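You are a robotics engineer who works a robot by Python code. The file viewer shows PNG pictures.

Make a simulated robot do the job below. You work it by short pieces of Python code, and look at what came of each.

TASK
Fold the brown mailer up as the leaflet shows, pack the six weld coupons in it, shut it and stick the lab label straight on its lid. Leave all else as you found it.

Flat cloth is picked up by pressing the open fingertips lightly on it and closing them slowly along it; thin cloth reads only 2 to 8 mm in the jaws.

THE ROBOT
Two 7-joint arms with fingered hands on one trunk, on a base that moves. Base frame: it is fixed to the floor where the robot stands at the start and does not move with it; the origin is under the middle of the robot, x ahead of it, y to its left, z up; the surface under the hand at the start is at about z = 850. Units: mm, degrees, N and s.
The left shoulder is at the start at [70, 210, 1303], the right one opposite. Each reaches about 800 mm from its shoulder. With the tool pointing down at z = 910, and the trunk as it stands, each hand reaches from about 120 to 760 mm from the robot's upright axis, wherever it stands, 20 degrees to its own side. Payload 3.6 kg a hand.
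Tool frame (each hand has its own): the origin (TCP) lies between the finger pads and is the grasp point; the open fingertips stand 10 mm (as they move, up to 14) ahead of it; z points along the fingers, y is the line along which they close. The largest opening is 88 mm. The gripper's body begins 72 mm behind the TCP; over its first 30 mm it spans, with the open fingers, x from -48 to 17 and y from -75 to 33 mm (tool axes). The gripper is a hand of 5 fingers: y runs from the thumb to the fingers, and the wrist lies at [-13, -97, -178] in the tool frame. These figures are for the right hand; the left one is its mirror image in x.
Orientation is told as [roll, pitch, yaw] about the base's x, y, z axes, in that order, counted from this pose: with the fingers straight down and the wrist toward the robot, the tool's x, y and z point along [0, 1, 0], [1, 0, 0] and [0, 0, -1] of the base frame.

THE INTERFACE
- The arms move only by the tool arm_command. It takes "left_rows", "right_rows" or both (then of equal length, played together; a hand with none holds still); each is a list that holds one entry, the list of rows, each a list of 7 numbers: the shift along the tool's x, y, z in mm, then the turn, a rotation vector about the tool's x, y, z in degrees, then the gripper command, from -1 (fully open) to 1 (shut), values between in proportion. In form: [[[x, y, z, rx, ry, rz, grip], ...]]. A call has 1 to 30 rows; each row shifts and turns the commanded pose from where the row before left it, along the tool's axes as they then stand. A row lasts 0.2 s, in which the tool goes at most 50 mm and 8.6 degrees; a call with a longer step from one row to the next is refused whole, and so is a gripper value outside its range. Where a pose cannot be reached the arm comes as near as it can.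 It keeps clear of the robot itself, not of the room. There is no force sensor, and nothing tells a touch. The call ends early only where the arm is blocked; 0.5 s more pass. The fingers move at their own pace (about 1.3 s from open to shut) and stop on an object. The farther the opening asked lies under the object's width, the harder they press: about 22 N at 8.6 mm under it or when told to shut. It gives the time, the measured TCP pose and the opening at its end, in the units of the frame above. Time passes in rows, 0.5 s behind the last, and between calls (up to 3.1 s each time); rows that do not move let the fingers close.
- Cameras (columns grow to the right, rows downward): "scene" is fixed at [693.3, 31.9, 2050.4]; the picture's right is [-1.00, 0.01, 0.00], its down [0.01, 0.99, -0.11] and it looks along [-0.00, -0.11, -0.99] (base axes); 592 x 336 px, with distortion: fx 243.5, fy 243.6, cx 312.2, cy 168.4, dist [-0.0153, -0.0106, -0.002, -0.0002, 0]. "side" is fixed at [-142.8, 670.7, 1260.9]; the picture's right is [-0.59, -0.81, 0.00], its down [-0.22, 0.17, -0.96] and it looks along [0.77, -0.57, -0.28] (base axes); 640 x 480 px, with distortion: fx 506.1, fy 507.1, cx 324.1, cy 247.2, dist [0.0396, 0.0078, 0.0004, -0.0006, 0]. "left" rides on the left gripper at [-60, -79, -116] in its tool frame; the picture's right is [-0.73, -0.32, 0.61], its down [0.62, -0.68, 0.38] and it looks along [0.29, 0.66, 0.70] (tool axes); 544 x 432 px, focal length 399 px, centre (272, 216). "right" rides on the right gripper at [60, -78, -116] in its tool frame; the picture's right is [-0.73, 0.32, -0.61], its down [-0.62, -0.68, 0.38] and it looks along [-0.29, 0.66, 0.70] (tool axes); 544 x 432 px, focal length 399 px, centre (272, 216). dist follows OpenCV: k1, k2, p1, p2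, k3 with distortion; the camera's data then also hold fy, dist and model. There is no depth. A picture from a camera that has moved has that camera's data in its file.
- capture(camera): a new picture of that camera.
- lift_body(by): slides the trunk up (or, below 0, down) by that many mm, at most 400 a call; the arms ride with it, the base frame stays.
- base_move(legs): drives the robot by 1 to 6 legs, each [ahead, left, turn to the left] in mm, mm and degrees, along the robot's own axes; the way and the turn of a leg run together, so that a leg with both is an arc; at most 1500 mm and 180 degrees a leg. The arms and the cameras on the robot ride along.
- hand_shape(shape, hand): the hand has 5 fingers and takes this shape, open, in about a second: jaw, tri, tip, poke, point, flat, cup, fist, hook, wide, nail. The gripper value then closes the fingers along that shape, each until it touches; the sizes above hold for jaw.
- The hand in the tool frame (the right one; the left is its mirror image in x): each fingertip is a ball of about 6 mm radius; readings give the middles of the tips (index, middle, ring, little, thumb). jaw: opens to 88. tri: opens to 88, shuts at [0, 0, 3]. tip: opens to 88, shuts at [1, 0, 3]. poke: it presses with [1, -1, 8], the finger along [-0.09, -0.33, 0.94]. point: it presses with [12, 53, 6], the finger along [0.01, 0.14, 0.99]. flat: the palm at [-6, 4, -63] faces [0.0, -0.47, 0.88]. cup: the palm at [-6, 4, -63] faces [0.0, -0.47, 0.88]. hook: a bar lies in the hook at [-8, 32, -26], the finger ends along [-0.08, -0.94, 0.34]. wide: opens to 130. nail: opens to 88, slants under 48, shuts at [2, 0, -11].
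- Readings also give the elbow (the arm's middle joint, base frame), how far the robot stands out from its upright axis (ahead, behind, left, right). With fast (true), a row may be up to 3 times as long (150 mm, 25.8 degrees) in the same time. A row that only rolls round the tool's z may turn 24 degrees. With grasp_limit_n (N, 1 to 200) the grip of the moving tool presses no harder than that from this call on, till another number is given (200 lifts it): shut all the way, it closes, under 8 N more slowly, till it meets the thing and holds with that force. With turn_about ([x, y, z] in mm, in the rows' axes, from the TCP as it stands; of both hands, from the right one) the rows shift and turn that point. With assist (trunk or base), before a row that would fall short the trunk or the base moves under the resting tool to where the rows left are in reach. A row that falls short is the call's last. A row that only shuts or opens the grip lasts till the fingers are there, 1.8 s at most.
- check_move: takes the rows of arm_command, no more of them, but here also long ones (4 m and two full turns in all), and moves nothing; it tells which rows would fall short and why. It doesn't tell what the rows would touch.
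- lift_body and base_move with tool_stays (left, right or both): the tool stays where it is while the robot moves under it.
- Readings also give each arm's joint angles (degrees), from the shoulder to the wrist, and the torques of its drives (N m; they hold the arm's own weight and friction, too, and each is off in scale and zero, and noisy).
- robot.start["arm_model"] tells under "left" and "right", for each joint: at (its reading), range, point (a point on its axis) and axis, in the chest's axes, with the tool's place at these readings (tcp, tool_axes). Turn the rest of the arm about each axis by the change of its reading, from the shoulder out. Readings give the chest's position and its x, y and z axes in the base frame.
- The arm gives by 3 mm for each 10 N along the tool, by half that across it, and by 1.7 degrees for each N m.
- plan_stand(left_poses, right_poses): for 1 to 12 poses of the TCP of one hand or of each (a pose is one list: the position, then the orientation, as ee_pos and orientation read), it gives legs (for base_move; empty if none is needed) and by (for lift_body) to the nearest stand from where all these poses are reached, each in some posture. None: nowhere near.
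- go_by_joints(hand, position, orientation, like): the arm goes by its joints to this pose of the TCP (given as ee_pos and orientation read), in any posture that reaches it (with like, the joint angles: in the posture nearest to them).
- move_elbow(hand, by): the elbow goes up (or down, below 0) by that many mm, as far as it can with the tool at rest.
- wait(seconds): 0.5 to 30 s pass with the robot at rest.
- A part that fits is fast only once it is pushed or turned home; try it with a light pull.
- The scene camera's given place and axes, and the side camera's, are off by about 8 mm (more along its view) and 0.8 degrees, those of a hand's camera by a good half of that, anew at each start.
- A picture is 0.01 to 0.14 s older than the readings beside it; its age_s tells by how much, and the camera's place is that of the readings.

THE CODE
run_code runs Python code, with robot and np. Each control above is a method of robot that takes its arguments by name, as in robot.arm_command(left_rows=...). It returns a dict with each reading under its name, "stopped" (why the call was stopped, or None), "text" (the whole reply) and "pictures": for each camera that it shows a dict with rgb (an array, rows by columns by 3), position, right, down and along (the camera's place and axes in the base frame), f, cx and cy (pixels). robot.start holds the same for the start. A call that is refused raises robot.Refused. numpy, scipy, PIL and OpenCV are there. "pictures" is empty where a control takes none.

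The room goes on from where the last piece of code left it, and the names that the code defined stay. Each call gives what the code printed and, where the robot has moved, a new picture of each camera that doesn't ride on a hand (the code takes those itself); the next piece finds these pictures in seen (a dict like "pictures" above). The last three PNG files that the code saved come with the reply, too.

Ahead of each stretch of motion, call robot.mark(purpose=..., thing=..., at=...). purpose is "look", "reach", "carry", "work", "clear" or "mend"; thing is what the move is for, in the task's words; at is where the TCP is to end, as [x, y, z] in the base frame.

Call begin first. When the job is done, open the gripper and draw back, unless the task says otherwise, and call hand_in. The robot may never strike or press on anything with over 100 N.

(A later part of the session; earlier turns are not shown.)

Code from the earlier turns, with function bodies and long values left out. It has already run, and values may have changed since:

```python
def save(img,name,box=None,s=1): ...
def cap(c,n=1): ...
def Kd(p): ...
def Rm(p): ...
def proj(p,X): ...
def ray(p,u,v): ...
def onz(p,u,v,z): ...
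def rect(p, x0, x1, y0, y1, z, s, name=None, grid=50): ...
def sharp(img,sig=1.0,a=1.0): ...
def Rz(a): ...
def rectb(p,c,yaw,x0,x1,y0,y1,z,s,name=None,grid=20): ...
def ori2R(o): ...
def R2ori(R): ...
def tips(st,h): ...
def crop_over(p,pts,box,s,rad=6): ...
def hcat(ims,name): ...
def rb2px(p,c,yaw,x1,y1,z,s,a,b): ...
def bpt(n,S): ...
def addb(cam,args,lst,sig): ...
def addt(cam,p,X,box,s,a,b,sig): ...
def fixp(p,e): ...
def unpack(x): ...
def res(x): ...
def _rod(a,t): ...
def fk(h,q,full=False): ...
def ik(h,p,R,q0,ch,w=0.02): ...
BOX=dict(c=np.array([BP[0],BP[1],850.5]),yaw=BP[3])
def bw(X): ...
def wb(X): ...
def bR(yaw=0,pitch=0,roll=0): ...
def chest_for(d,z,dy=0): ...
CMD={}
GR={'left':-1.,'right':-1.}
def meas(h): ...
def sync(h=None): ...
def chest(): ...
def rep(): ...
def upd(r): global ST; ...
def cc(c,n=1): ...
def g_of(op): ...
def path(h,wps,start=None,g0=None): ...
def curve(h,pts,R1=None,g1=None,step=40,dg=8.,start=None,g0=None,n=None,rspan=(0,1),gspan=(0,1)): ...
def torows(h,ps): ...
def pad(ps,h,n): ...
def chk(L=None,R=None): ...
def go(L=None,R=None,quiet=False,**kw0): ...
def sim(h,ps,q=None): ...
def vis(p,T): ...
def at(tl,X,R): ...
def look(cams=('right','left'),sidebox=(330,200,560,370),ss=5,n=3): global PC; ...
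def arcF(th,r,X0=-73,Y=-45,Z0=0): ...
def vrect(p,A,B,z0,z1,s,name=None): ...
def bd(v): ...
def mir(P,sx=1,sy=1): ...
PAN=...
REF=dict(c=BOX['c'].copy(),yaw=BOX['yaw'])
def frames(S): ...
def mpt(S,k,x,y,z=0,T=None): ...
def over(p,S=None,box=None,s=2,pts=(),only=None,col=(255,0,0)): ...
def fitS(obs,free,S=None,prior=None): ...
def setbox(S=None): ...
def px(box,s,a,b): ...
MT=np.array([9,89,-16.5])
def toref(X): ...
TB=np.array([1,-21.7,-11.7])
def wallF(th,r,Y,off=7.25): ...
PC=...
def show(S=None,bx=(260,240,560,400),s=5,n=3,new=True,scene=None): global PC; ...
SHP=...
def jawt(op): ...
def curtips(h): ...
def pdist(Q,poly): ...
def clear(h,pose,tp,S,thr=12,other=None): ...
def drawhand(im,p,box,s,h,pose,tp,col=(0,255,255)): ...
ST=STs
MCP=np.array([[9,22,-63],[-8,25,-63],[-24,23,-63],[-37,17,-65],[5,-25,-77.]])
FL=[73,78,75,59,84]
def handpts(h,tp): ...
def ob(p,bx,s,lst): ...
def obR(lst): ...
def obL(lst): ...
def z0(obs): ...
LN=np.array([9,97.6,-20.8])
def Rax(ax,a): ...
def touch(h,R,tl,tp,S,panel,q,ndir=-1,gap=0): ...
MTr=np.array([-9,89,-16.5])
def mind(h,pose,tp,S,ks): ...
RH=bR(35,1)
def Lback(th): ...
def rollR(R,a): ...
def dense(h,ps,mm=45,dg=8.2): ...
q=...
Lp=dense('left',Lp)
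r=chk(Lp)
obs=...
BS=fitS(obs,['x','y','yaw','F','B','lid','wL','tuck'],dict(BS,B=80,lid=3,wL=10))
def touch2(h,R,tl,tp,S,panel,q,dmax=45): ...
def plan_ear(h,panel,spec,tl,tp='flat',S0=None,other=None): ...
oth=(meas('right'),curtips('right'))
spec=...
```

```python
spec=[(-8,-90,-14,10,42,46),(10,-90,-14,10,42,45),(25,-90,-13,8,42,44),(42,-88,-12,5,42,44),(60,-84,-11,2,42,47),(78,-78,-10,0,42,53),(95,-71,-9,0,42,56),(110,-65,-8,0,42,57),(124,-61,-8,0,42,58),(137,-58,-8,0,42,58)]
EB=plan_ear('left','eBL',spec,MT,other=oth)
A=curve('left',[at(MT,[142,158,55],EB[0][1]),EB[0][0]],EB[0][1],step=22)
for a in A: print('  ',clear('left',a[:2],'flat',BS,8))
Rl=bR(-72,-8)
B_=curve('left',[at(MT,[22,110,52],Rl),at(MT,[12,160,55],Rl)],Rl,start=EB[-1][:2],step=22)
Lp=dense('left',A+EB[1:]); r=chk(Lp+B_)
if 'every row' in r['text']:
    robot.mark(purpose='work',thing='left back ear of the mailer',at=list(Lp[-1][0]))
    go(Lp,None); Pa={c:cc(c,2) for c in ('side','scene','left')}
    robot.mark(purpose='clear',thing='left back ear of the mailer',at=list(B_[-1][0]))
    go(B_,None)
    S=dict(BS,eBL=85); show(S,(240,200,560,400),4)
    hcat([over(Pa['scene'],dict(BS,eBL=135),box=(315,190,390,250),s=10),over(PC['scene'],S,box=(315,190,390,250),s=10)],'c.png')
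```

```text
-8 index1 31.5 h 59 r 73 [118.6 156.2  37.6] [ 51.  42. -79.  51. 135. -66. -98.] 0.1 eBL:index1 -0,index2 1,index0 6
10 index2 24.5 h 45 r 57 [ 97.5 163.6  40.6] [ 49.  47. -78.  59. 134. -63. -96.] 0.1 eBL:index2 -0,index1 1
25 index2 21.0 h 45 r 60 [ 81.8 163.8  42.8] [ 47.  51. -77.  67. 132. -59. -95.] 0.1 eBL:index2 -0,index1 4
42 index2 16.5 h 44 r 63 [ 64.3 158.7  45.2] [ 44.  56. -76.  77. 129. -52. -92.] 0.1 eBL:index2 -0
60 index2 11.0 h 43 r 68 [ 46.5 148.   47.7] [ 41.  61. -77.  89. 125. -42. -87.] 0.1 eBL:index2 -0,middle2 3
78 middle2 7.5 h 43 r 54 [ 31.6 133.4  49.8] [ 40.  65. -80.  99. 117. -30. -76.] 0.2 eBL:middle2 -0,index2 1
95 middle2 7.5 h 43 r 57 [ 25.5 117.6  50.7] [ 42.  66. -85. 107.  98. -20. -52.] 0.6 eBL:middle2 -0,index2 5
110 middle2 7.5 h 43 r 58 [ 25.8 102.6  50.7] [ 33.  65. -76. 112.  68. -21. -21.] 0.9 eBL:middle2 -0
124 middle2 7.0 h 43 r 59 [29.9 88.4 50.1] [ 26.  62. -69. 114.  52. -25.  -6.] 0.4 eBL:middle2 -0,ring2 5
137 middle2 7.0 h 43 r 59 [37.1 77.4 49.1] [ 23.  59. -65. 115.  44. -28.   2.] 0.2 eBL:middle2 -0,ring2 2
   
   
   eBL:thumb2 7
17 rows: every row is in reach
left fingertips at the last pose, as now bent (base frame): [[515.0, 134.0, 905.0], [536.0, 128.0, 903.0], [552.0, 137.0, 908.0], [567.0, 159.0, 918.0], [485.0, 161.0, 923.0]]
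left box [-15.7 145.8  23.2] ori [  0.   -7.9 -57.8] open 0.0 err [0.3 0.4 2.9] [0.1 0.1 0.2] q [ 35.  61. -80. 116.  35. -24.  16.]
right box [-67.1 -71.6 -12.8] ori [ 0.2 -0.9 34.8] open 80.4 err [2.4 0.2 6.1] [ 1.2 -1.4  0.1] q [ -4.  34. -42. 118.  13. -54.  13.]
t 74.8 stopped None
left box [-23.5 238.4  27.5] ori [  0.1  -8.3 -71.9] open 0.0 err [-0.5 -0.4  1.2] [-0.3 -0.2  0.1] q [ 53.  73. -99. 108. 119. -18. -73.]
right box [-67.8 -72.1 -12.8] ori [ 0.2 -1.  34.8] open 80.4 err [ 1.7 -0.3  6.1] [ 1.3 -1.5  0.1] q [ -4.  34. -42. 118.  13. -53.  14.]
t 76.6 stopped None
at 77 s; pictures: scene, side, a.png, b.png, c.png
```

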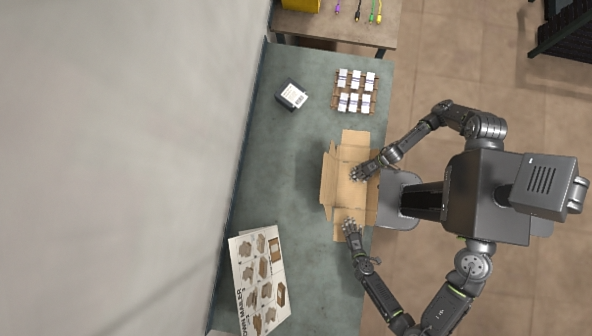

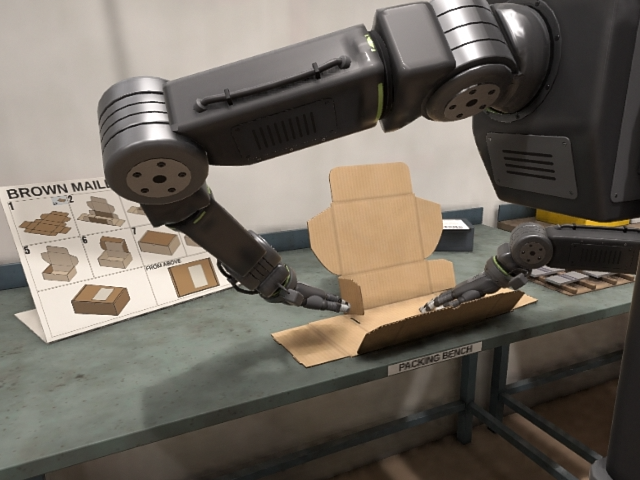

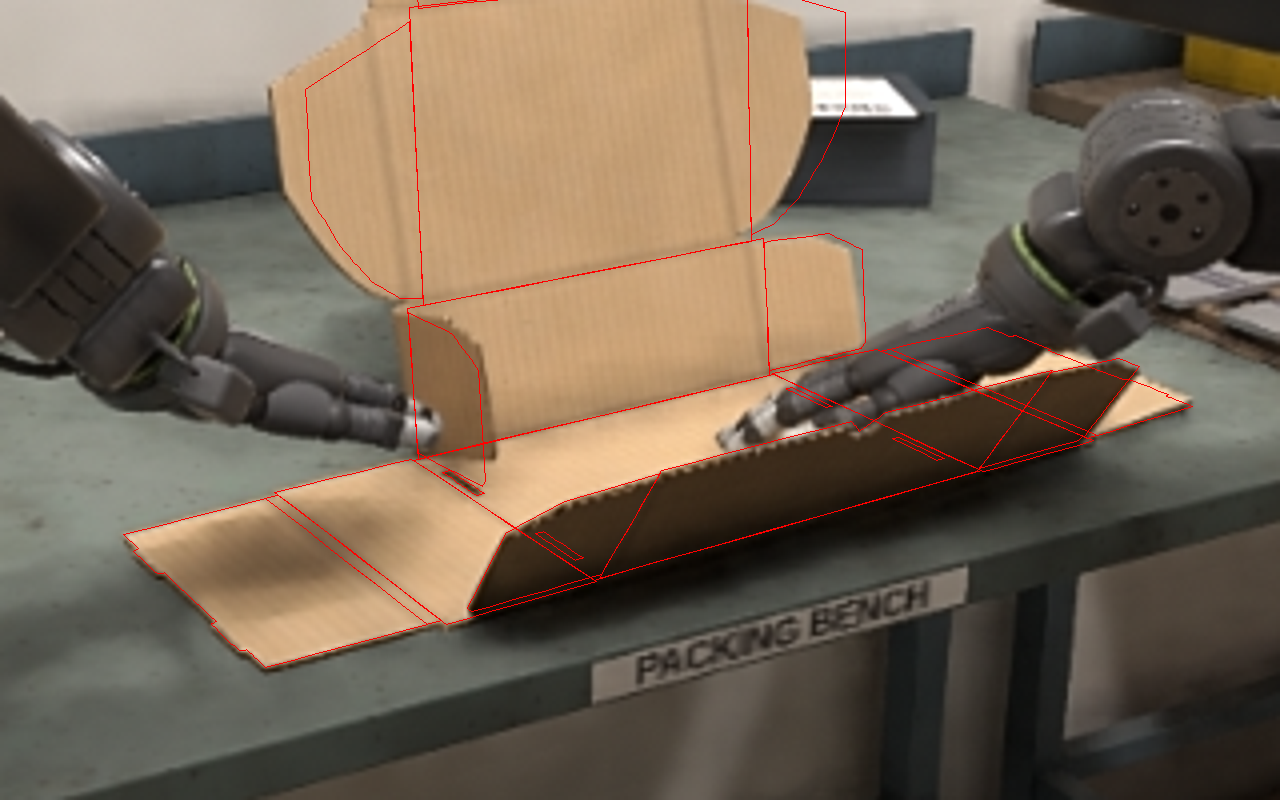

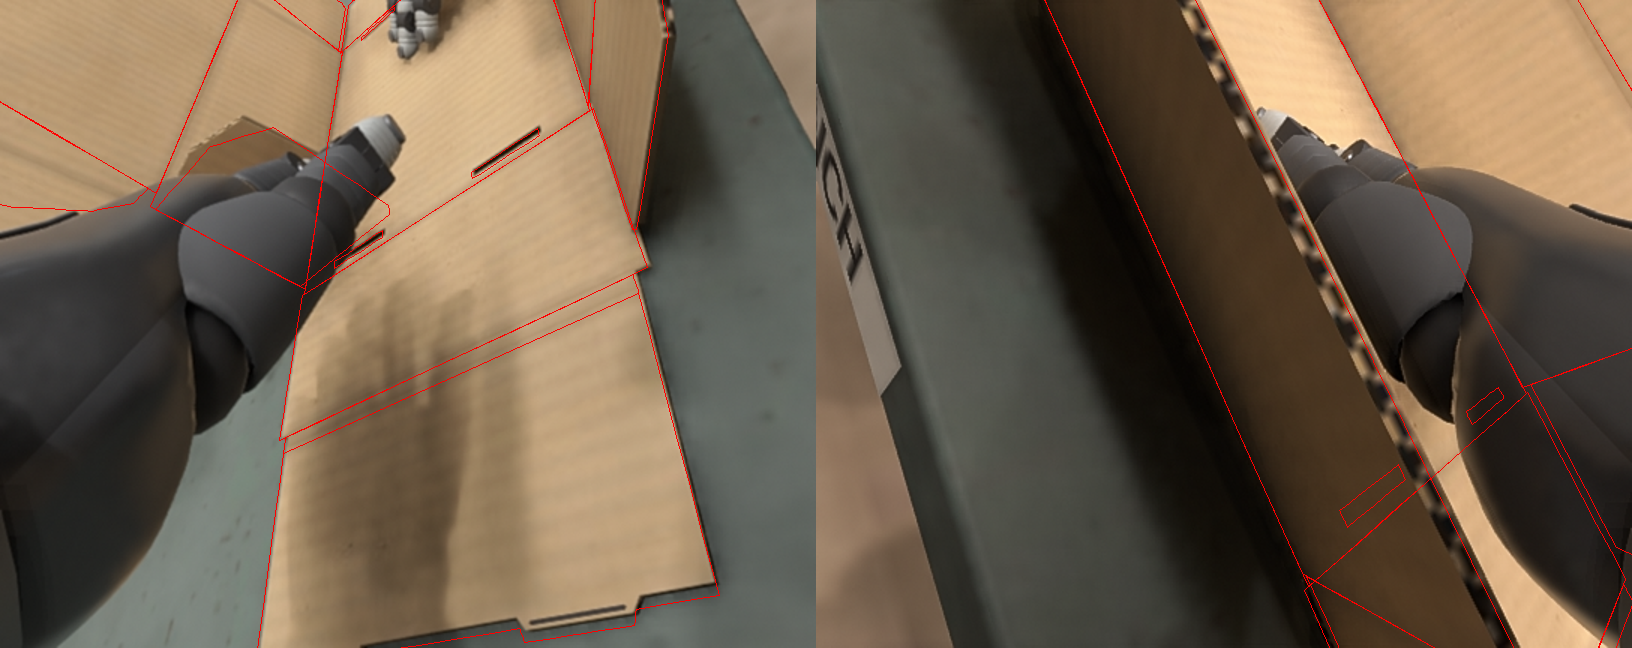

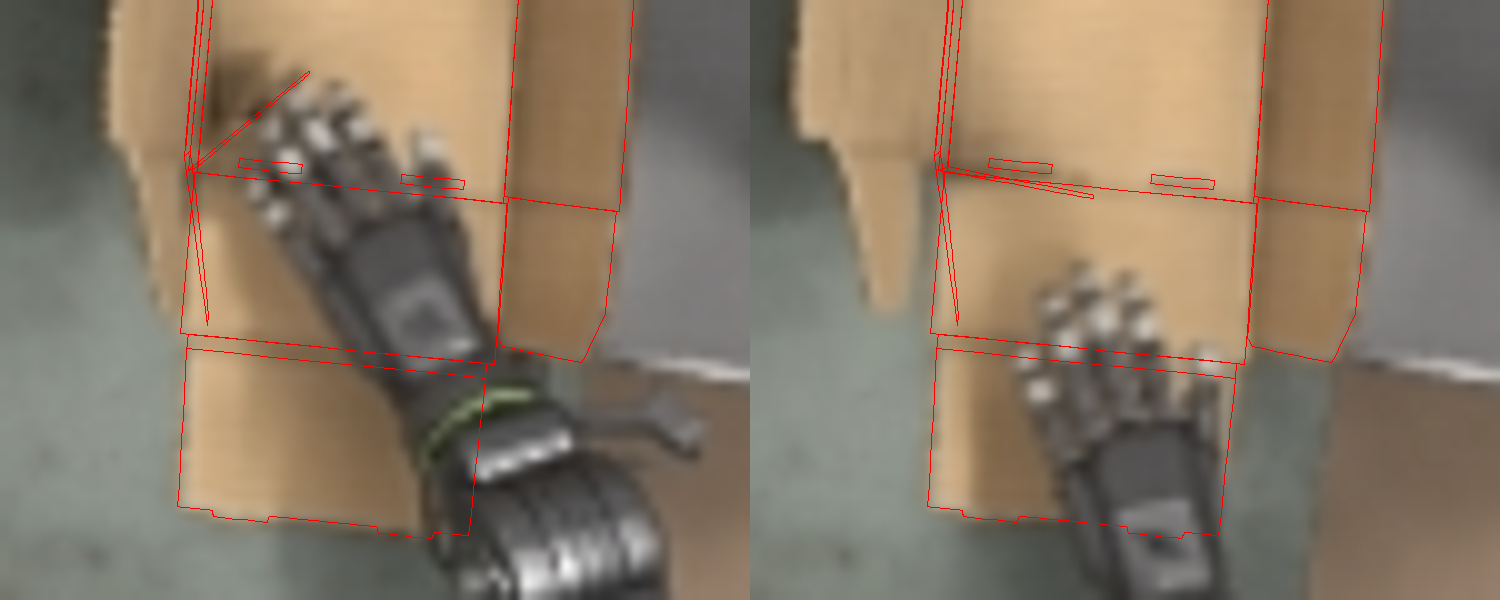

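```python
obs=z0(ob(PC['side'],(240,200),4,[('wL',(271.5,175.3),270,88),('wR',(271.5,-175.3),803,18),('eBL',(135.7,186.7),481,343),('eBL',(80,185),495,457),('eBR',(135.7,-186.7),852,250),('B',(153,115),394,309),('eFL',(-135.7,186.7),505,536),('eFR',(-135.7,-186.7),1135,367)])+obL([('eBL',(135.7,186.7),243,117)]))
BS=fitS(obs,['F','B','lid','wL','eBL'],dict(BS,B=73,eBL=92))
spec=[(-8,-78,-8,8,50,48),(10,-80,-8,8,49,46),(28,-84,-8,12,47,45),(46,-88,-7,18,46,47),(64,-92,-6,25,45,52),(82,-96,-4,32,44,56),(98,-100,-2,38,44,57),(112,-104,0,44,44,58),(124,-108,2,48,44,58),(134,-111,3,50,44,58)]
EF=plan_ear('left','eFL',spec,MT,other=oth)
A=curve('left',[at(MT,[-20,225,55],CMD['left'][1]),at(MT,[-150,250,35],EF[0][1]),at(MT,[-142,190,25],EF[0][1]),EF[0][0]],EF[0][1],step=30)
for a in A: print('  ',wb(a[0]+a[1]@MT),clear('left',a[:2],'flat',BS,10))
Rl=bR(-92,-8)
B_=curve('left',[at(MT,[-42,110,72],EF[-3][1]),at(MT,[-35,175,70],Rl)],Rl,start=EF[-1][:2],step=22)
for a in B_: print('  ',wb(a[0]+a[1]@MT),clear('left',a[:2],'flat',dict(BS,eFL=90),8))
Lp=dense('left',A+EF[1:]); r=chk(Lp+B_)
```

```text
{'F': np.float64(59.2), 'B': np.float64(74.2), 'lid': np.float64(-1.1), 'wL': np.float64(11.0), 'eBL': np.float64(91.0)} res [-0.1 -1.1  0.  -0.7 -0.1  0.5 -0.1  1.1  0.1 -0.3  0.8 -0.6  0.2 -0.7  1.1 -0.1 -0.4 -0.4]
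-8 ring1 31.5 h 59 r 76 [-133.6  158.1   24.8] [  36.   79. -100.  118.  124.  -12.  -86.] 0.5 eFL:ring1 -0,ring2 1,little2 3
10 ring1 23.0 h 53 r 72 [-113.2  164.3   35.8] [ 38.  80. -97. 116. 124. -18. -85.] 0.0 eFL:ring1 -0,ring2 -0
28 ring2 15.5 h 46 r 71 [-93.2 162.   45.4] [ 42.  77. -95. 113. 123. -28. -80.] 0.1 eFL:ring2 -0,ring1 0
46 ring2 9.5 h 35 r 63 [-75.7 154.5  54.7] [ 47.  74. -93. 110. 121. -37. -71.] 0.1 eFL:ring2 -0,middle2 2,ring1 4
64 middle2 7.5 h 46 r 52 [-61.2 144.5  62.1] [ 50.  70. -92. 106. 121. -46. -64.] 0.1 eFL:middle2 -0,ring2 3
82 middle2 7.5 h 45 r 56 [-51.3 130.2  66.9] [ 54.  65. -92. 103. 120. -53. -55.] 0.1 eFL:middle2 -0
98 middle2 7.5 h 45 r 58 [-48.6 114.5  68.5] [ 57.  61. -93. 101. 119. -58. -49.] 0.1 eFL:middle2 -0,index2 5
112 middle2 7.5 h 45 r 59 [-49.4 100.2  68. ] [ 60.  56. -95.  98. 119. -62. -43.] 0.1 eFL:middle2 -0,index2 4
124 middle2 7.0 h 45 r 59 [-53.3  88.4  65.7] [ 62.  52. -97.  97. 119. -65. -39.] 0.1 eFL:middle2 -0,index2 3
134 middle2 7.0 h 45 r 59 [-58.   79.7  62.9] [ 64.  50. -99.  96. 119. -67. -37.] 0.1 eFL:middle2 -0,index2 3
   [ -3.9 181.5  53.9] 
   [-25.  198.   51.6] 
   [-49.  210.   48.3] 
   [-74.7 217.1  44.1] 
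   [-101.2  217.9   38.9] 
   [-125.3  208.1   32.6] 
   [-136.6  184.8   27.1] 
   [-133.6  158.1   24.8] eFL:little2 7,ring1 10
   [-52.4  95.7  68.3] eFL:middle1 -8,middle2 -3,ring2 -2
   [-47.3 111.5  71.1] eFL:middle2 -7,index2 -4,ring2 -3
   [-43.1 127.2  72.4] eFL:middle2 5
   [-39.6 143.   72.6] 
   [-37.  158.9  71.8] 
   [-35. 175.  70.] 
23 rows: every row is in reach
left fingertips at the last pose, as now bent (base frame): [[473.0, 158.0, 923.0], [491.0, 146.0, 921.0], [510.0, 151.0, 923.0], [531.0, 167.0, 933.0], [455.0, 197.0, 938.0]]
at 77 s; pictures: scene, side
```

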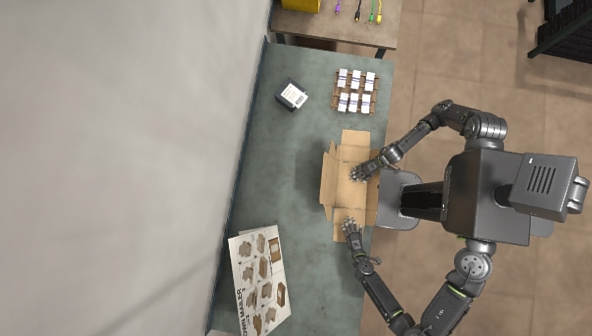

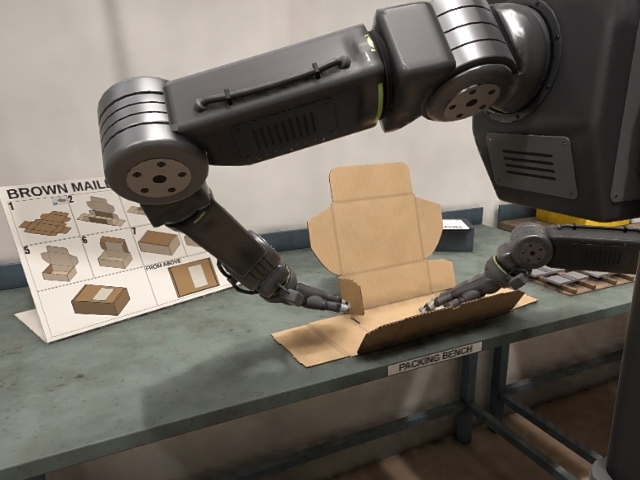

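```python
robot.mark(purpose='work',thing='left front ear of the mailer',at=list(Lp[-1][0]))
go(Lp,None); Pa={c:cc(c,2) for c in ('side','scene','left')}
robot.mark(purpose='clear',thing='left front ear of the mailer',at=list(B_[-1][0]))
go(B_,None)
S=dict(BS,eFL=88); show(S,(240,200,560,400),4)
hcat([over(Pa['scene'],dict(BS,eFL=133),box=(320,190,395,250),s=10),over(PC['scene'],S,box=(320,190,395,250),s=10)],'c.png')
```

```text
left box [-76.  167.4  76.6] ori [-41.9  11.  -89.3] open 0.0 err [ 0.5 -0.6  2.4] [-0.3  0.   0.1] q [  71.   49. -109.   97.  124.  -62.  -40.]
right box [-67.5 -72.  -12.8] ori [ 0.  -1.1 34.9] open 80.4 err [ 2.  -0.3  6.1] [ 1.2 -1.7  0.2] q [ -4.  34. -42. 118.  13. -53.  14.]
t 81.5 stopped None
left box [-40.3 261.3  42.1] ori [  0.3  -8.  -91.9] open 0.0 err [0.7 0.2 0.8] [-0.  -0.3  0.1] q [ 55.  74. -97. 104. 128. -38. -95.]
right box [-67.8 -72.  -12.9] ori [ 0.1 -1.  34.9] open 80.4 err [ 1.7 -0.2  6. ] [ 1.2 -1.6  0.2] q [ -4.  34. -42. 118.  13. -53.  14.]
t 83.4 stopped None
at 83 s; pictures: scene, side, a.png, b.png, c.png
```

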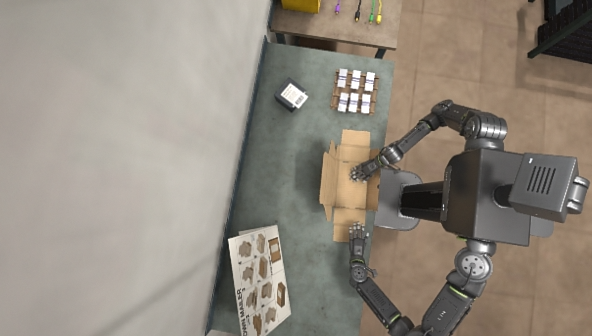

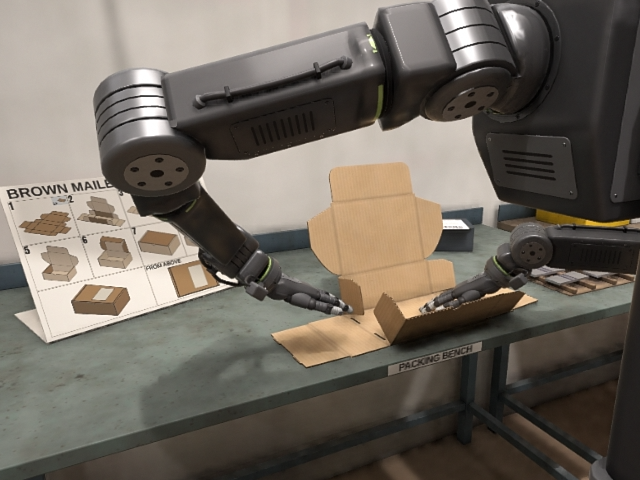

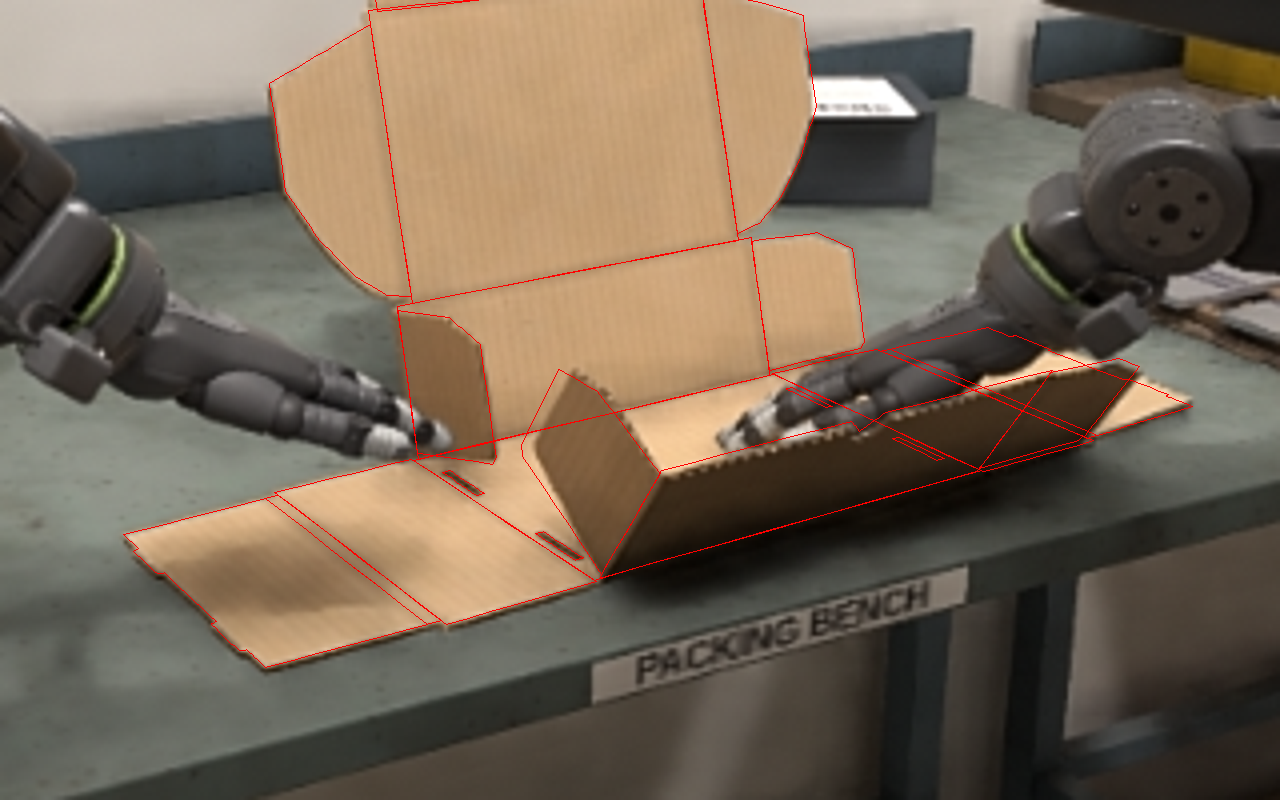

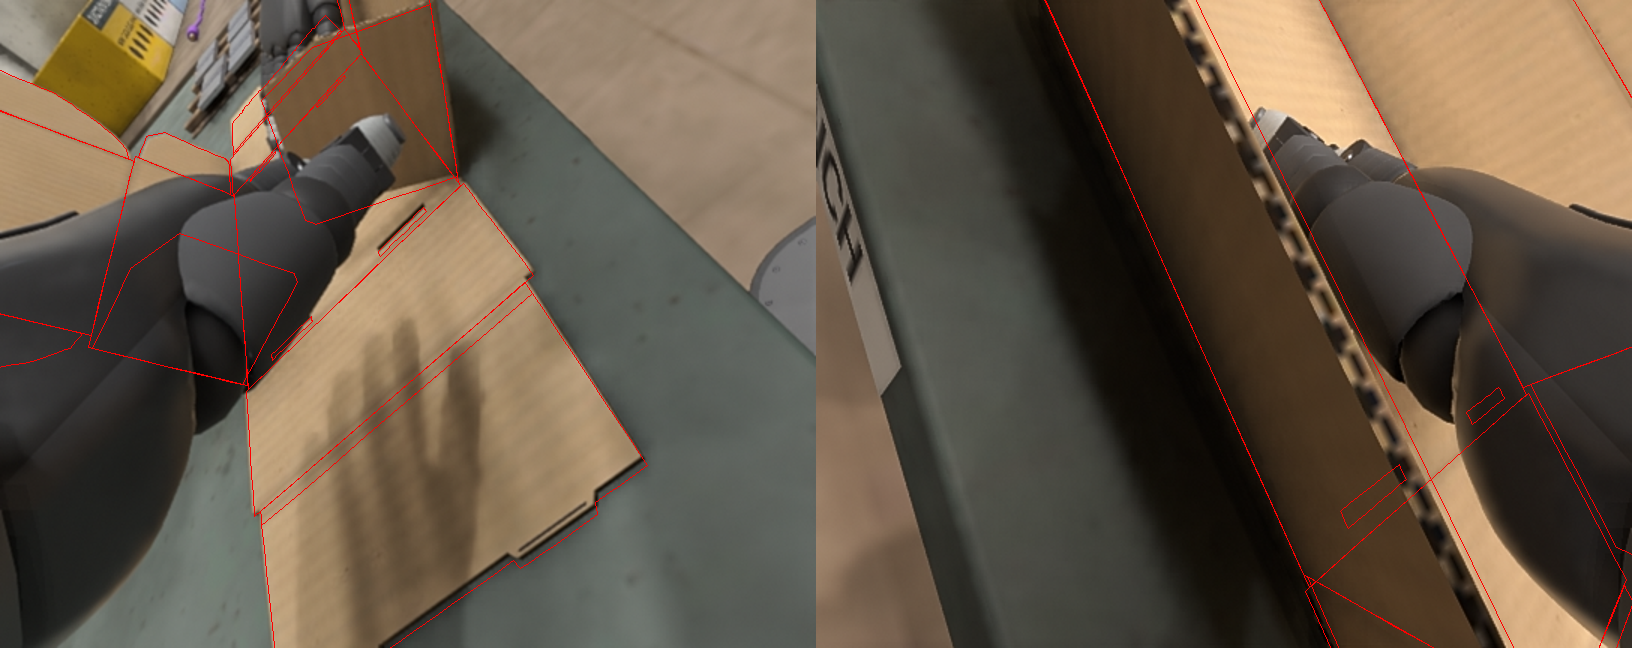

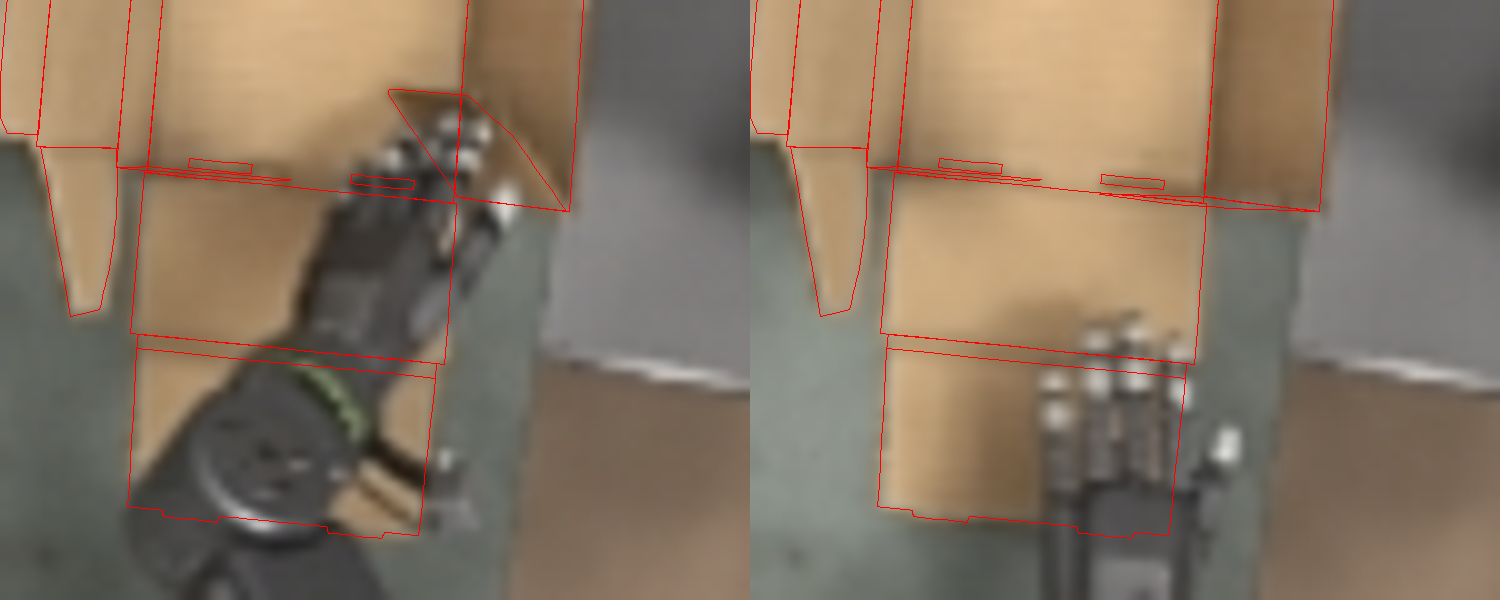

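```python
BS.update(eFL=94,F=58)
LH=bR(-90,16); holdL=at(MT,[8,-8,-3],LH)
print(clear('left',(holdL+[0,0,7],LH),'flat',BS,20))
Lp=curve('left',[at(MT,[-20,170,150],bR(-90,0)),holdL+[0,0,110],holdL+[0,0,14]],LH,step=30,rspan=(0,.8))
Lp+=path('left',[(holdL,None,None,5)],start=Lp[-1][:2])
for a in Lp: print('  L',wb(a[0]+a[1]@MT),clear('left',a[:2],'flat',BS,10))
oth=((holdL+[0,0,7],LH),'flat')
spec=[(-8,88,-14,10,42,46),(10,88,-14,10,42,45),(25,89,-13,8,42,44),(42,88,-12,5,42,44),(60,84,-11,2,42,47),(78,78,-10,0,42,53),(95,71,-9,0,42,56),(110,66,-8,0,42,57),(124,63,-8,0,42,58),(135,60,-8,0,42,58)]
EB=plan_ear('right','eBR',spec,MTr,other=oth)
A=curve('right',[at(MTr,[10,-35,70],RH),at(MTr,[-10,-215,80],bR(60,-8)),at(MTr,[135,-260,45],EB[0][1]),at(MTr,[132,-185,38],EB[0][1]),EB[0][0]],EB[0][1],step=32,rspan=(.1,.85))
for a in A: print('  R',wb(a[0]+a[1]@MTr),clear('right',a[:2],'flat',BS,10))
Rr=bR(74,-8)
B_=curve('right',[at(MTr,[24,-110,52],Rr),at(MTr,[12,-160,55],Rr)],Rr,start=EB[-1][:2],step=22)
r=chk(Lp,A+EB[1:]+B_)
```

```text
base:middle2 -4,ring2 1,index2 3 | table:middle2 -1,ring2 3,index2 5
  L [-30.  166.5  92.2] 
  L [-23.6 146.2 107.2] 
  L [-17.1 119.4 112.6] 
  L [-10.9  90.8 109.9] 
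  L [ -5.2  62.6 100.7] 
  L [-0.  36.2 85.4] 
  L [ 4.4 13.6 63.5] 
  L [ 7.1 -2.4 39. ] 
  L [ 8. -8. 11.] base:middle2 3,ring2 8,index2 10 | table:middle2 6
  L [ 8.  -8.   6.3] base:middle2 -1,ring2 3,index2 5 | table:middle2 1,ring2 6,index2 7
  L [ 8.  -8.   1.7] base:middle2 -6,ring2 -2,index2 0 | table:middle2 -3,ring2 1,index2 3
  L [ 8. -8. -3.] base:middle2 -7,ring2 -6,index2 -4 | table:middle2 -8,ring2 -4,index2 -2
-8 index1 35.0 h 58 r 76 [ 126.5 -155.7   30.5] [  50.   26.  -55.   26.  111.  -81. -104.] 7.5 eBR:index1 -0,index2 2,index0 4
10 index1 25.5 h 53 r 71 [ 103.6 -163.7   36.9] [  48.   32.  -59.   35.  116.  -80. -102.] 0.1 eBR:index1 -0,index2 -0
25 index2 21.5 h 42 r 60 [  87.8 -164.    41.4] [  46.   38.  -62.   47.  119.  -76. -100.] 0.1 eBR:index2 -0,index1 3
42 index2 16.5 h 41 r 63 [  70.4 -158.7   46.3] [ 43.  45. -64.  61. 119. -69. -96.] 0.1 eBR:index2 -0,index1 7
60 index2 11.0 h 40 r 68 [  53.1 -148.    51.3] [ 39.  52. -64.  75. 118. -59. -91.] 0.1 eBR:index2 -0,middle2 3
78 middle2 7.5 h 43 r 54 [  38.6 -133.4   55.4] [ 35.  57. -64.  88. 114. -47. -81.] 0.1 eBR:middle2 -0,index2 1
95 middle2 7.5 h 43 r 57 [  32.6 -117.6   57. ] [ 33.  61. -67.  98. 106. -36. -67.] 0.2 eBR:middle2 -0,index2 5
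110 middle2 7.0 h 43 r 58 [  33.1 -102.1   56.9] [ 33.  61. -69. 104.  93. -31. -51.] 0.3 eBR:middle2 -0
124 middle2 7.0 h 43 r 59 [ 36.9 -88.4  55.8] [ 33.  60. -70. 106.  84. -29. -40.] 0.2 eBR:middle2 -0,ring2 5
135 middle2 7.0 h 43 r 59 [ 42.7 -78.9  54.2] [ 31.  58. -69. 107.  74. -28. -29.] 0.2 eBR:middle2 -0,ring2 3
  R [ 10.7 -42.8  21.4] 
  R [ 12.3 -63.   37. ] 
  R [ 15.5 -84.4  46.6] 
  R [  21.  -106.3   52.5] 
  R [  28.6 -127.8   56. ] 
  R [  38.5 -148.4   57.6] 
  R [  50.8 -167.6   57.5] 
  R [  65.7 -184.4   55.8] eBR:ring2 6
  R [  83.6 -196.9   52.3] eBR:middle2 5
  R [ 104.  -200.3   46.6] 
  R [ 124.6 -184.3   37.5] 
  R [ 126.5 -155.7   30.5] eBR:thumb2 5,index1 9
26 rows: right hand would fall short: row 11 (row 11: joint 5, 6 at its end (1 is at the shoulder); short by 11.0 mm and 1.0 degrees; another posture of the arm reaches the last pose; with assist the robot looks for a place from which the rows are in reach)
left fingertips at the last pose, as now bent (base frame): [[494.0, -31.0, 853.0], [513.0, -38.0, 846.0], [531.0, -36.0, 853.0], [551.0, -26.0, 869.0], [474.0, -2.0, 881.0]]
right fingertips at the last pose, as now bent (base frame): [[476.0, -194.0, 910.0], [497.0, -193.0, 907.0], [512.0, -207.0, 909.0], [521.0, -232.0, 918.0], [440.0, -218.0, 924.0]]
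at 83 s; pictures: scene, side
```

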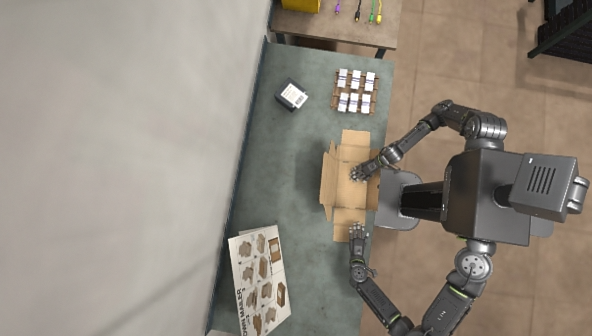

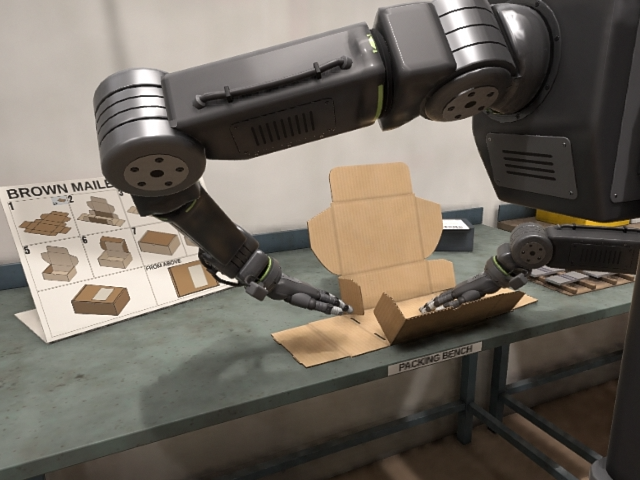

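```python
spec=[(-3,79,-8,8,44,50),(12,82,-9,8,43,47),(27,84,-10,6,42,45),(43,84,-10,4,42,45),(60,82,-10,2,42,47),(78,77,-10,0,42,53),(95,71,-9,0,42,56),(110,66,-8,0,42,57),(124,63,-8,0,42,58),(135,60,-8,0,42,58)]
EB=plan_ear('right','eBR',spec,MTr,other=oth)
A=curve('right',[at(MTr,[10,-35,70],RH),at(MTr,[-15,-230,80],bR(55,-5)),at(MTr,[130,-275,45],EB[0][1]),at(MTr,[130,-190,38],EB[0][1]),EB[0][0]],EB[0][1],step=32,rspan=(.1,.85))
for a in A: print('  R',wb(a[0]+a[1]@MTr),clear('right',a[:2],'flat',BS,10))
B_=curve('right',[at(MTr,[24,-110,52],Rr),at(MTr,[12,-160,55],Rr)],Rr,start=EB[-1][:2],step=22)
r=chk(Lp,A+EB[1:]+B_)
```

```text
-3 index1 37.0 h 59 r 73 [ 125.6 -163.    32.8] [ 34.  29. -24.  53.  83. -81. -85.] 1.3 eBR:index1 -0,index2 2,index0 4
12 index1 28.0 h 54 r 70 [ 104.2 -166.8   37.8] [ 34.  34. -32.  56.  92. -80. -86.] 0.1 eBR:index1 -0,index2 -0
27 index2 22.0 h 42 r 60 [  86.2 -165.1   41.9] [ 33.  38. -38.  60.  98. -77. -88.] 0.1 eBR:index2 -0,index1 2
43 index2 17.5 h 41 r 64 [  69.7 -159.8   46.5] [ 30.  43. -41.  68. 102. -72. -87.] 0.0 eBR:index2 -0,index1 6
60 index2 12.0 h 41 r 68 [  53.6 -148.9   51.1] [ 26.  47. -42.  78. 103. -65. -84.] 0.1 eBR:index2 -0,middle2 4
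78 middle2 7.5 h 43 r 54 [  38.6 -133.4   55.4] [ 20.  52. -42.  89. 101. -56. -76.] 0.1 eBR:middle2 -0,index2 1
95 middle2 7.5 h 43 r 57 [  32.6 -117.6   57. ] [ 17.  54. -43.  98.  94. -47. -64.] 0.1 eBR:middle2 -0,index2 5
110 middle2 7.0 h 43 r 58 [  33.1 -102.1   56.9] [ 15.  55. -44. 104.  85. -43. -51.] 0.2 eBR:middle2 -0
124 middle2 7.0 h 43 r 59 [ 36.9 -88.4  55.8] [ 15.  53. -45. 106.  78. -41. -43.] 0.1 eBR:middle2 -0,ring2 5
135 middle2 7.0 h 43 r 59 [ 42.7 -78.9  54.2] [ 14.  51. -45. 107.  71. -40. -36.] 0.1 eBR:middle2 -0,ring2 3
  R [ 10.  -43.2  21.4] 
  R [ 10.6 -64.6  36.9] 
  R [ 12.8 -87.3  46.4] 
  R [  17.3 -110.6   52.5] 
  R [  24.2 -133.7   56.2] 
  R [  33.5 -155.9   57.8] 
  R [  45.5 -176.5   57.8] 
  R [  60.8 -194.6   56. ] 
  R [  79.7 -207.7   52.3] 
  R [ 102.  -209.8   46.3] 
  R [ 122.6 -192.1   38.4] 
  R [ 125.6 -163.    32.8] eBR:index1 3,index2 6,index0 6
26 rows: every row is in reach
left fingertips at the last pose, as now bent (base frame): [[494.0, -31.0, 853.0], [513.0, -38.0, 846.0], [531.0, -36.0, 853.0], [551.0, -26.0, 869.0], [474.0, -2.0, 881.0]]
right fingertips at the last pose, as now bent (base frame): [[476.0, -194.0, 910.0], [497.0, -193.0, 906.0], [512.0, -207.0, 909.0], [521.0, -232.0, 918.0], [440.0, -218.0, 924.0]]
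at 83 s; pictures: scene, side
```

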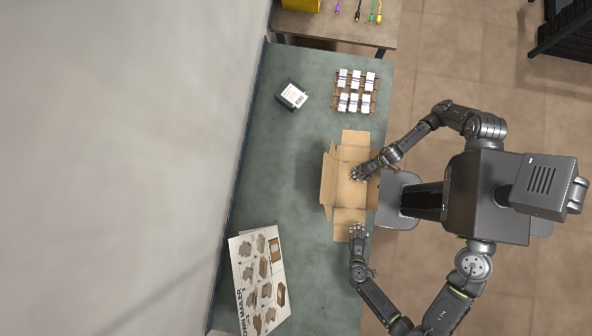

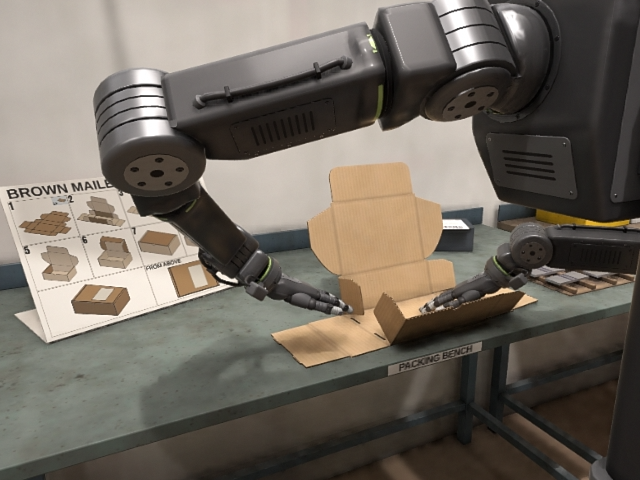

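```python
A0=path('right',[(CMD['right'][0]+[0,0,15],None,None,-1)])
A=A0+curve('right',[at(MTr,[10,-45,70],RH),at(MTr,[-15,-230,80],bR(55,-5)),at(MTr,[130,-275,45],EB[0][1]),at(MTr,[130,-190,38],EB[0][1]),EB[0][0]],EB[0][1],step=32,rspan=(.1,.85),start=A0[-1][:2])
robot.mark(purpose='reach',thing='right back ear of the mailer',at=list(A[-1][0]))
go(Lp,dense('right',A)); print(wb(tips(ST,'left')))
show(BS,(240,200,560,400),4,scene=(305,110,400,260))
```

```text
left box [-0.7 80.4  9.2] ori [  0.4  14.2 -89.6] open 0.0 err [ 0.3 -1.7  3.5] [-1.8 -0.4  0.3] q [  67.   36. -108.  101.   70.  -43.  -16.]
right box [  91.2 -244.8    8.3] ori [ 7.9 -7.8 75.1] open 80.4 err [-1.7 -1.4  2.5] [ 0.1  0.3 -0.1] q [ 40.  38. -49.  54. 104. -71. -84.]
t 86.7 stopped None
[[-10.7  -3.    8.6]
 [  8.9 -11.8   4.4]
 [ 27.2  -4.    8.7]
 [ 45.2   9.7  24.1]
 [-34.6  23.4  36. ]]
at 87 s; pictures: scene, side, a.png, b.png, c.png
```

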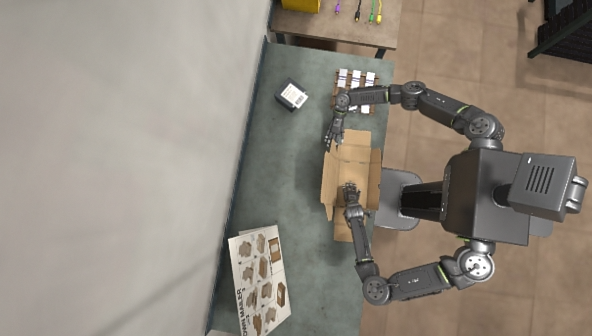

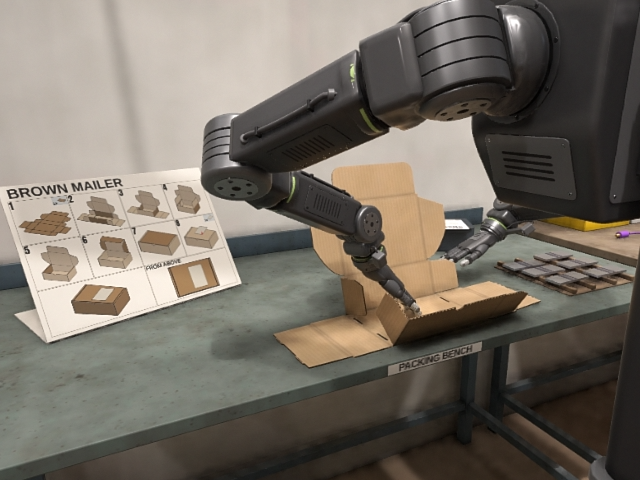

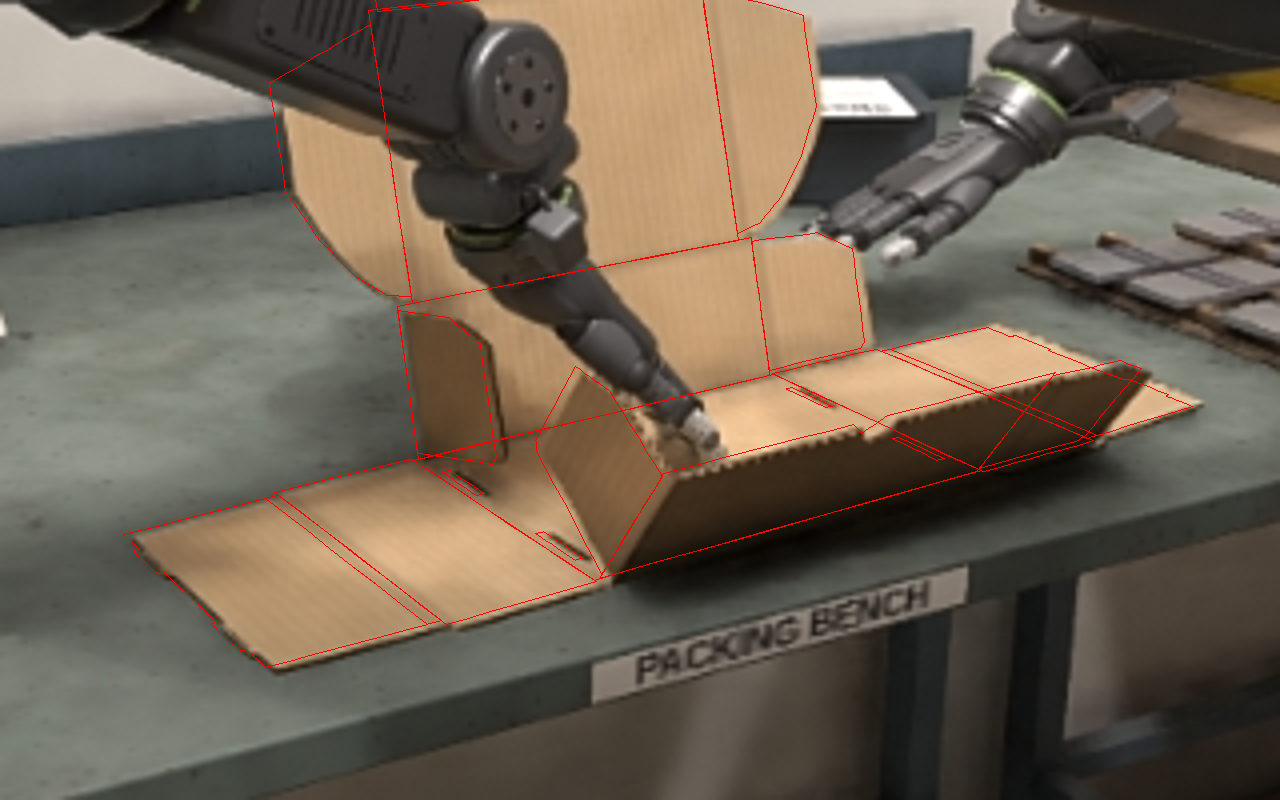

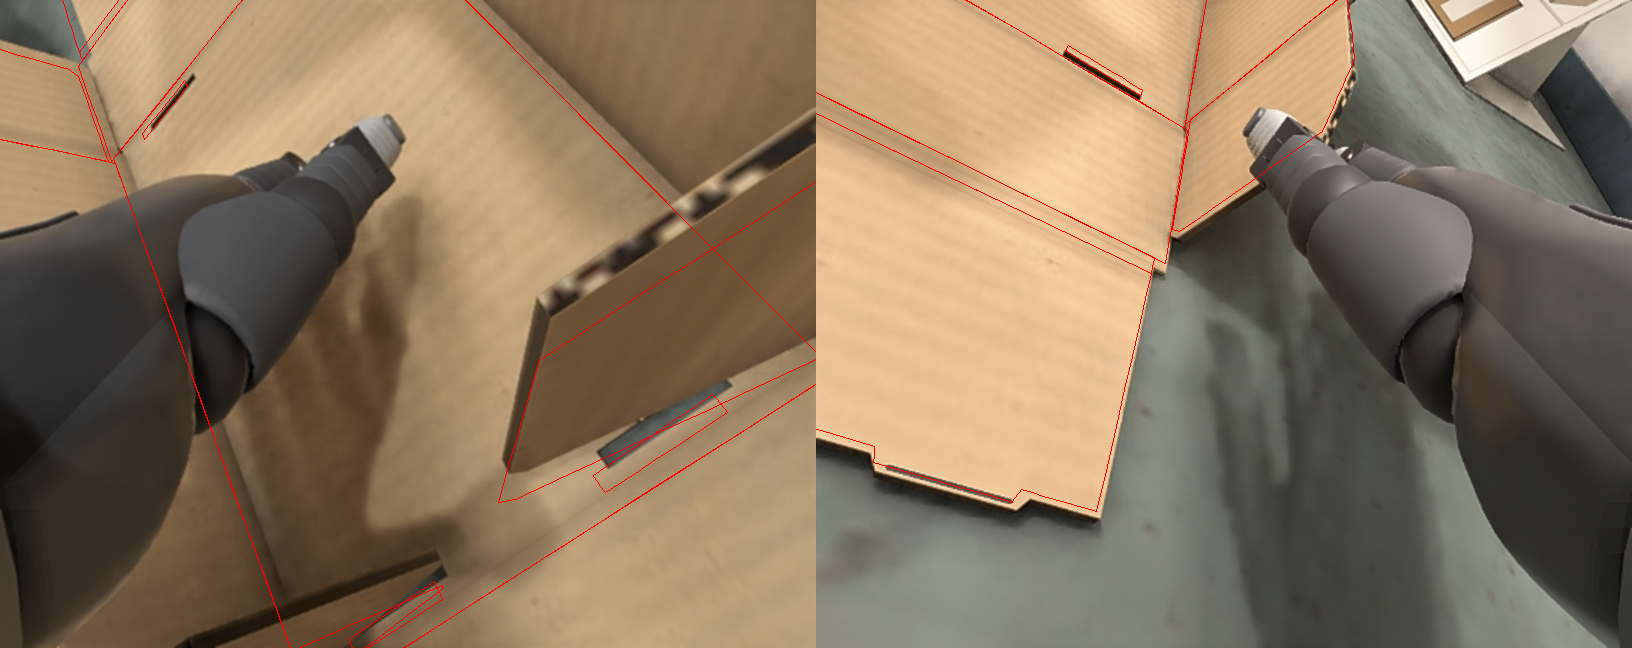

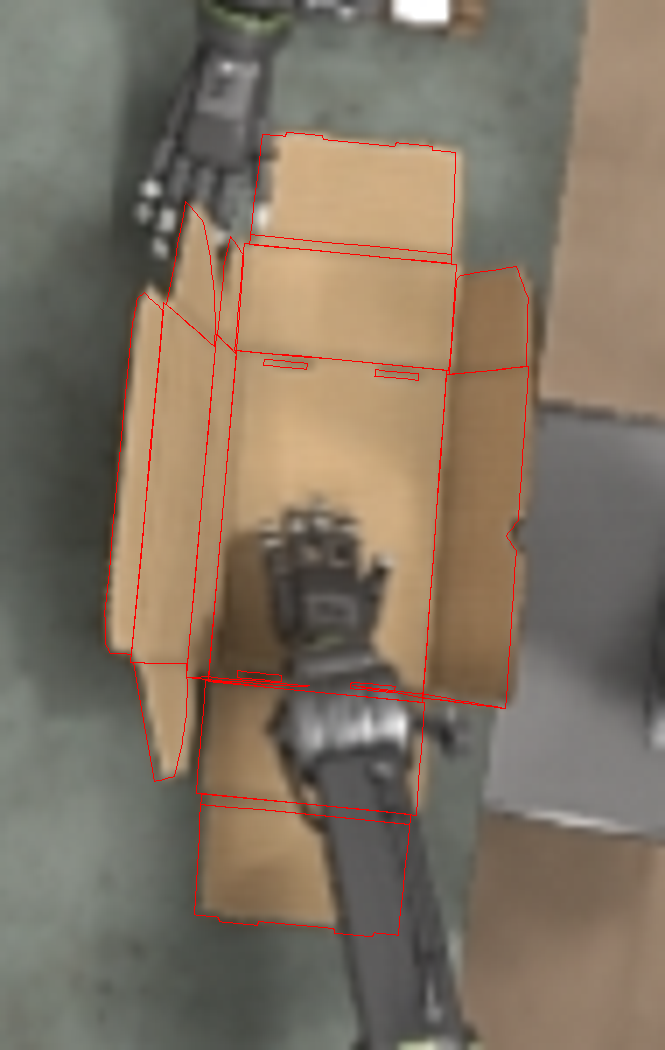

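```python
import inspect
print(BS); print(REF); print(BOX)
print(SHP, MCP, FL, MT, MTr, LN, TB)
show(BS,scene=(270,80,420,230))
```

```text
{'x': np.float64(-31.64526039318754), 'y': np.float64(-22.787623486668544), 'yaw': np.float64(3.563093265797776), 'z': 0, 'rx': 0, 'ry': 0, 'F': 58, 'B': np.float64(74.17973910447195), 'lid': np.float64(-1.1399217122884593), 'tuck': np.float64(1.1903566010630395), 'eFL': 94, 'eBL': np.float64(90.96094330536144), 'wL': np.float64(10.960419135212282), 'oL': 0, 'sL': 0.0, 'iL': 0.0, 'eFR': 0.0, 'eBR': 0.0, 'wR': 0.0, 'oR': 0.0, 'sR': 0.0, 'iR': 0.0}
{'c': array([540.3, -13.9, 850.5]), 'yaw': np.float64(-10.338597410646848)}
{'c': array([505.1, -30.6, 850.5]), 'yaw': np.float64(-6.775504144849072)}
{'jaw': [[5, 49, 2], [-9, 50, 3], [-23, 50, 0], [-36, 48, -16], [0, -50, 1]], 'shut': [[5, 6, 3], [-9, 6, 3], [-23, 6, 0], [-36, 8, -10], [0, -7, 3]], 'flat': [[10, 80.8, -21.5], [-8, 89.4, -17.5], [-27.4, 82.4, -20.1], [-46.5, 61.5, -28.2], [34, 48.5, -40.2]], 'nail': [[1.3, 21.3, -11], [-8.4, -3.3, -40.8], [-21.1, -5.9, -45.2], [-30, -7.3, -51.7], [0.8, -21.6, -11.1]]} [[  9.  22. -63.]
 [ -8.  25. -63.]
 [-24.  23. -63.]
 [-37.  17. -65.]
 [  5. -25. -77.]] [73, 78, 75, 59, 84] [  9.   89.  -16.5] [ -9.   89.  -16.5] [  9.   97.6 -20.8] [  1.  -21.7 -11.7]
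at 87 s; pictures: a.png, b.png, c.png
```

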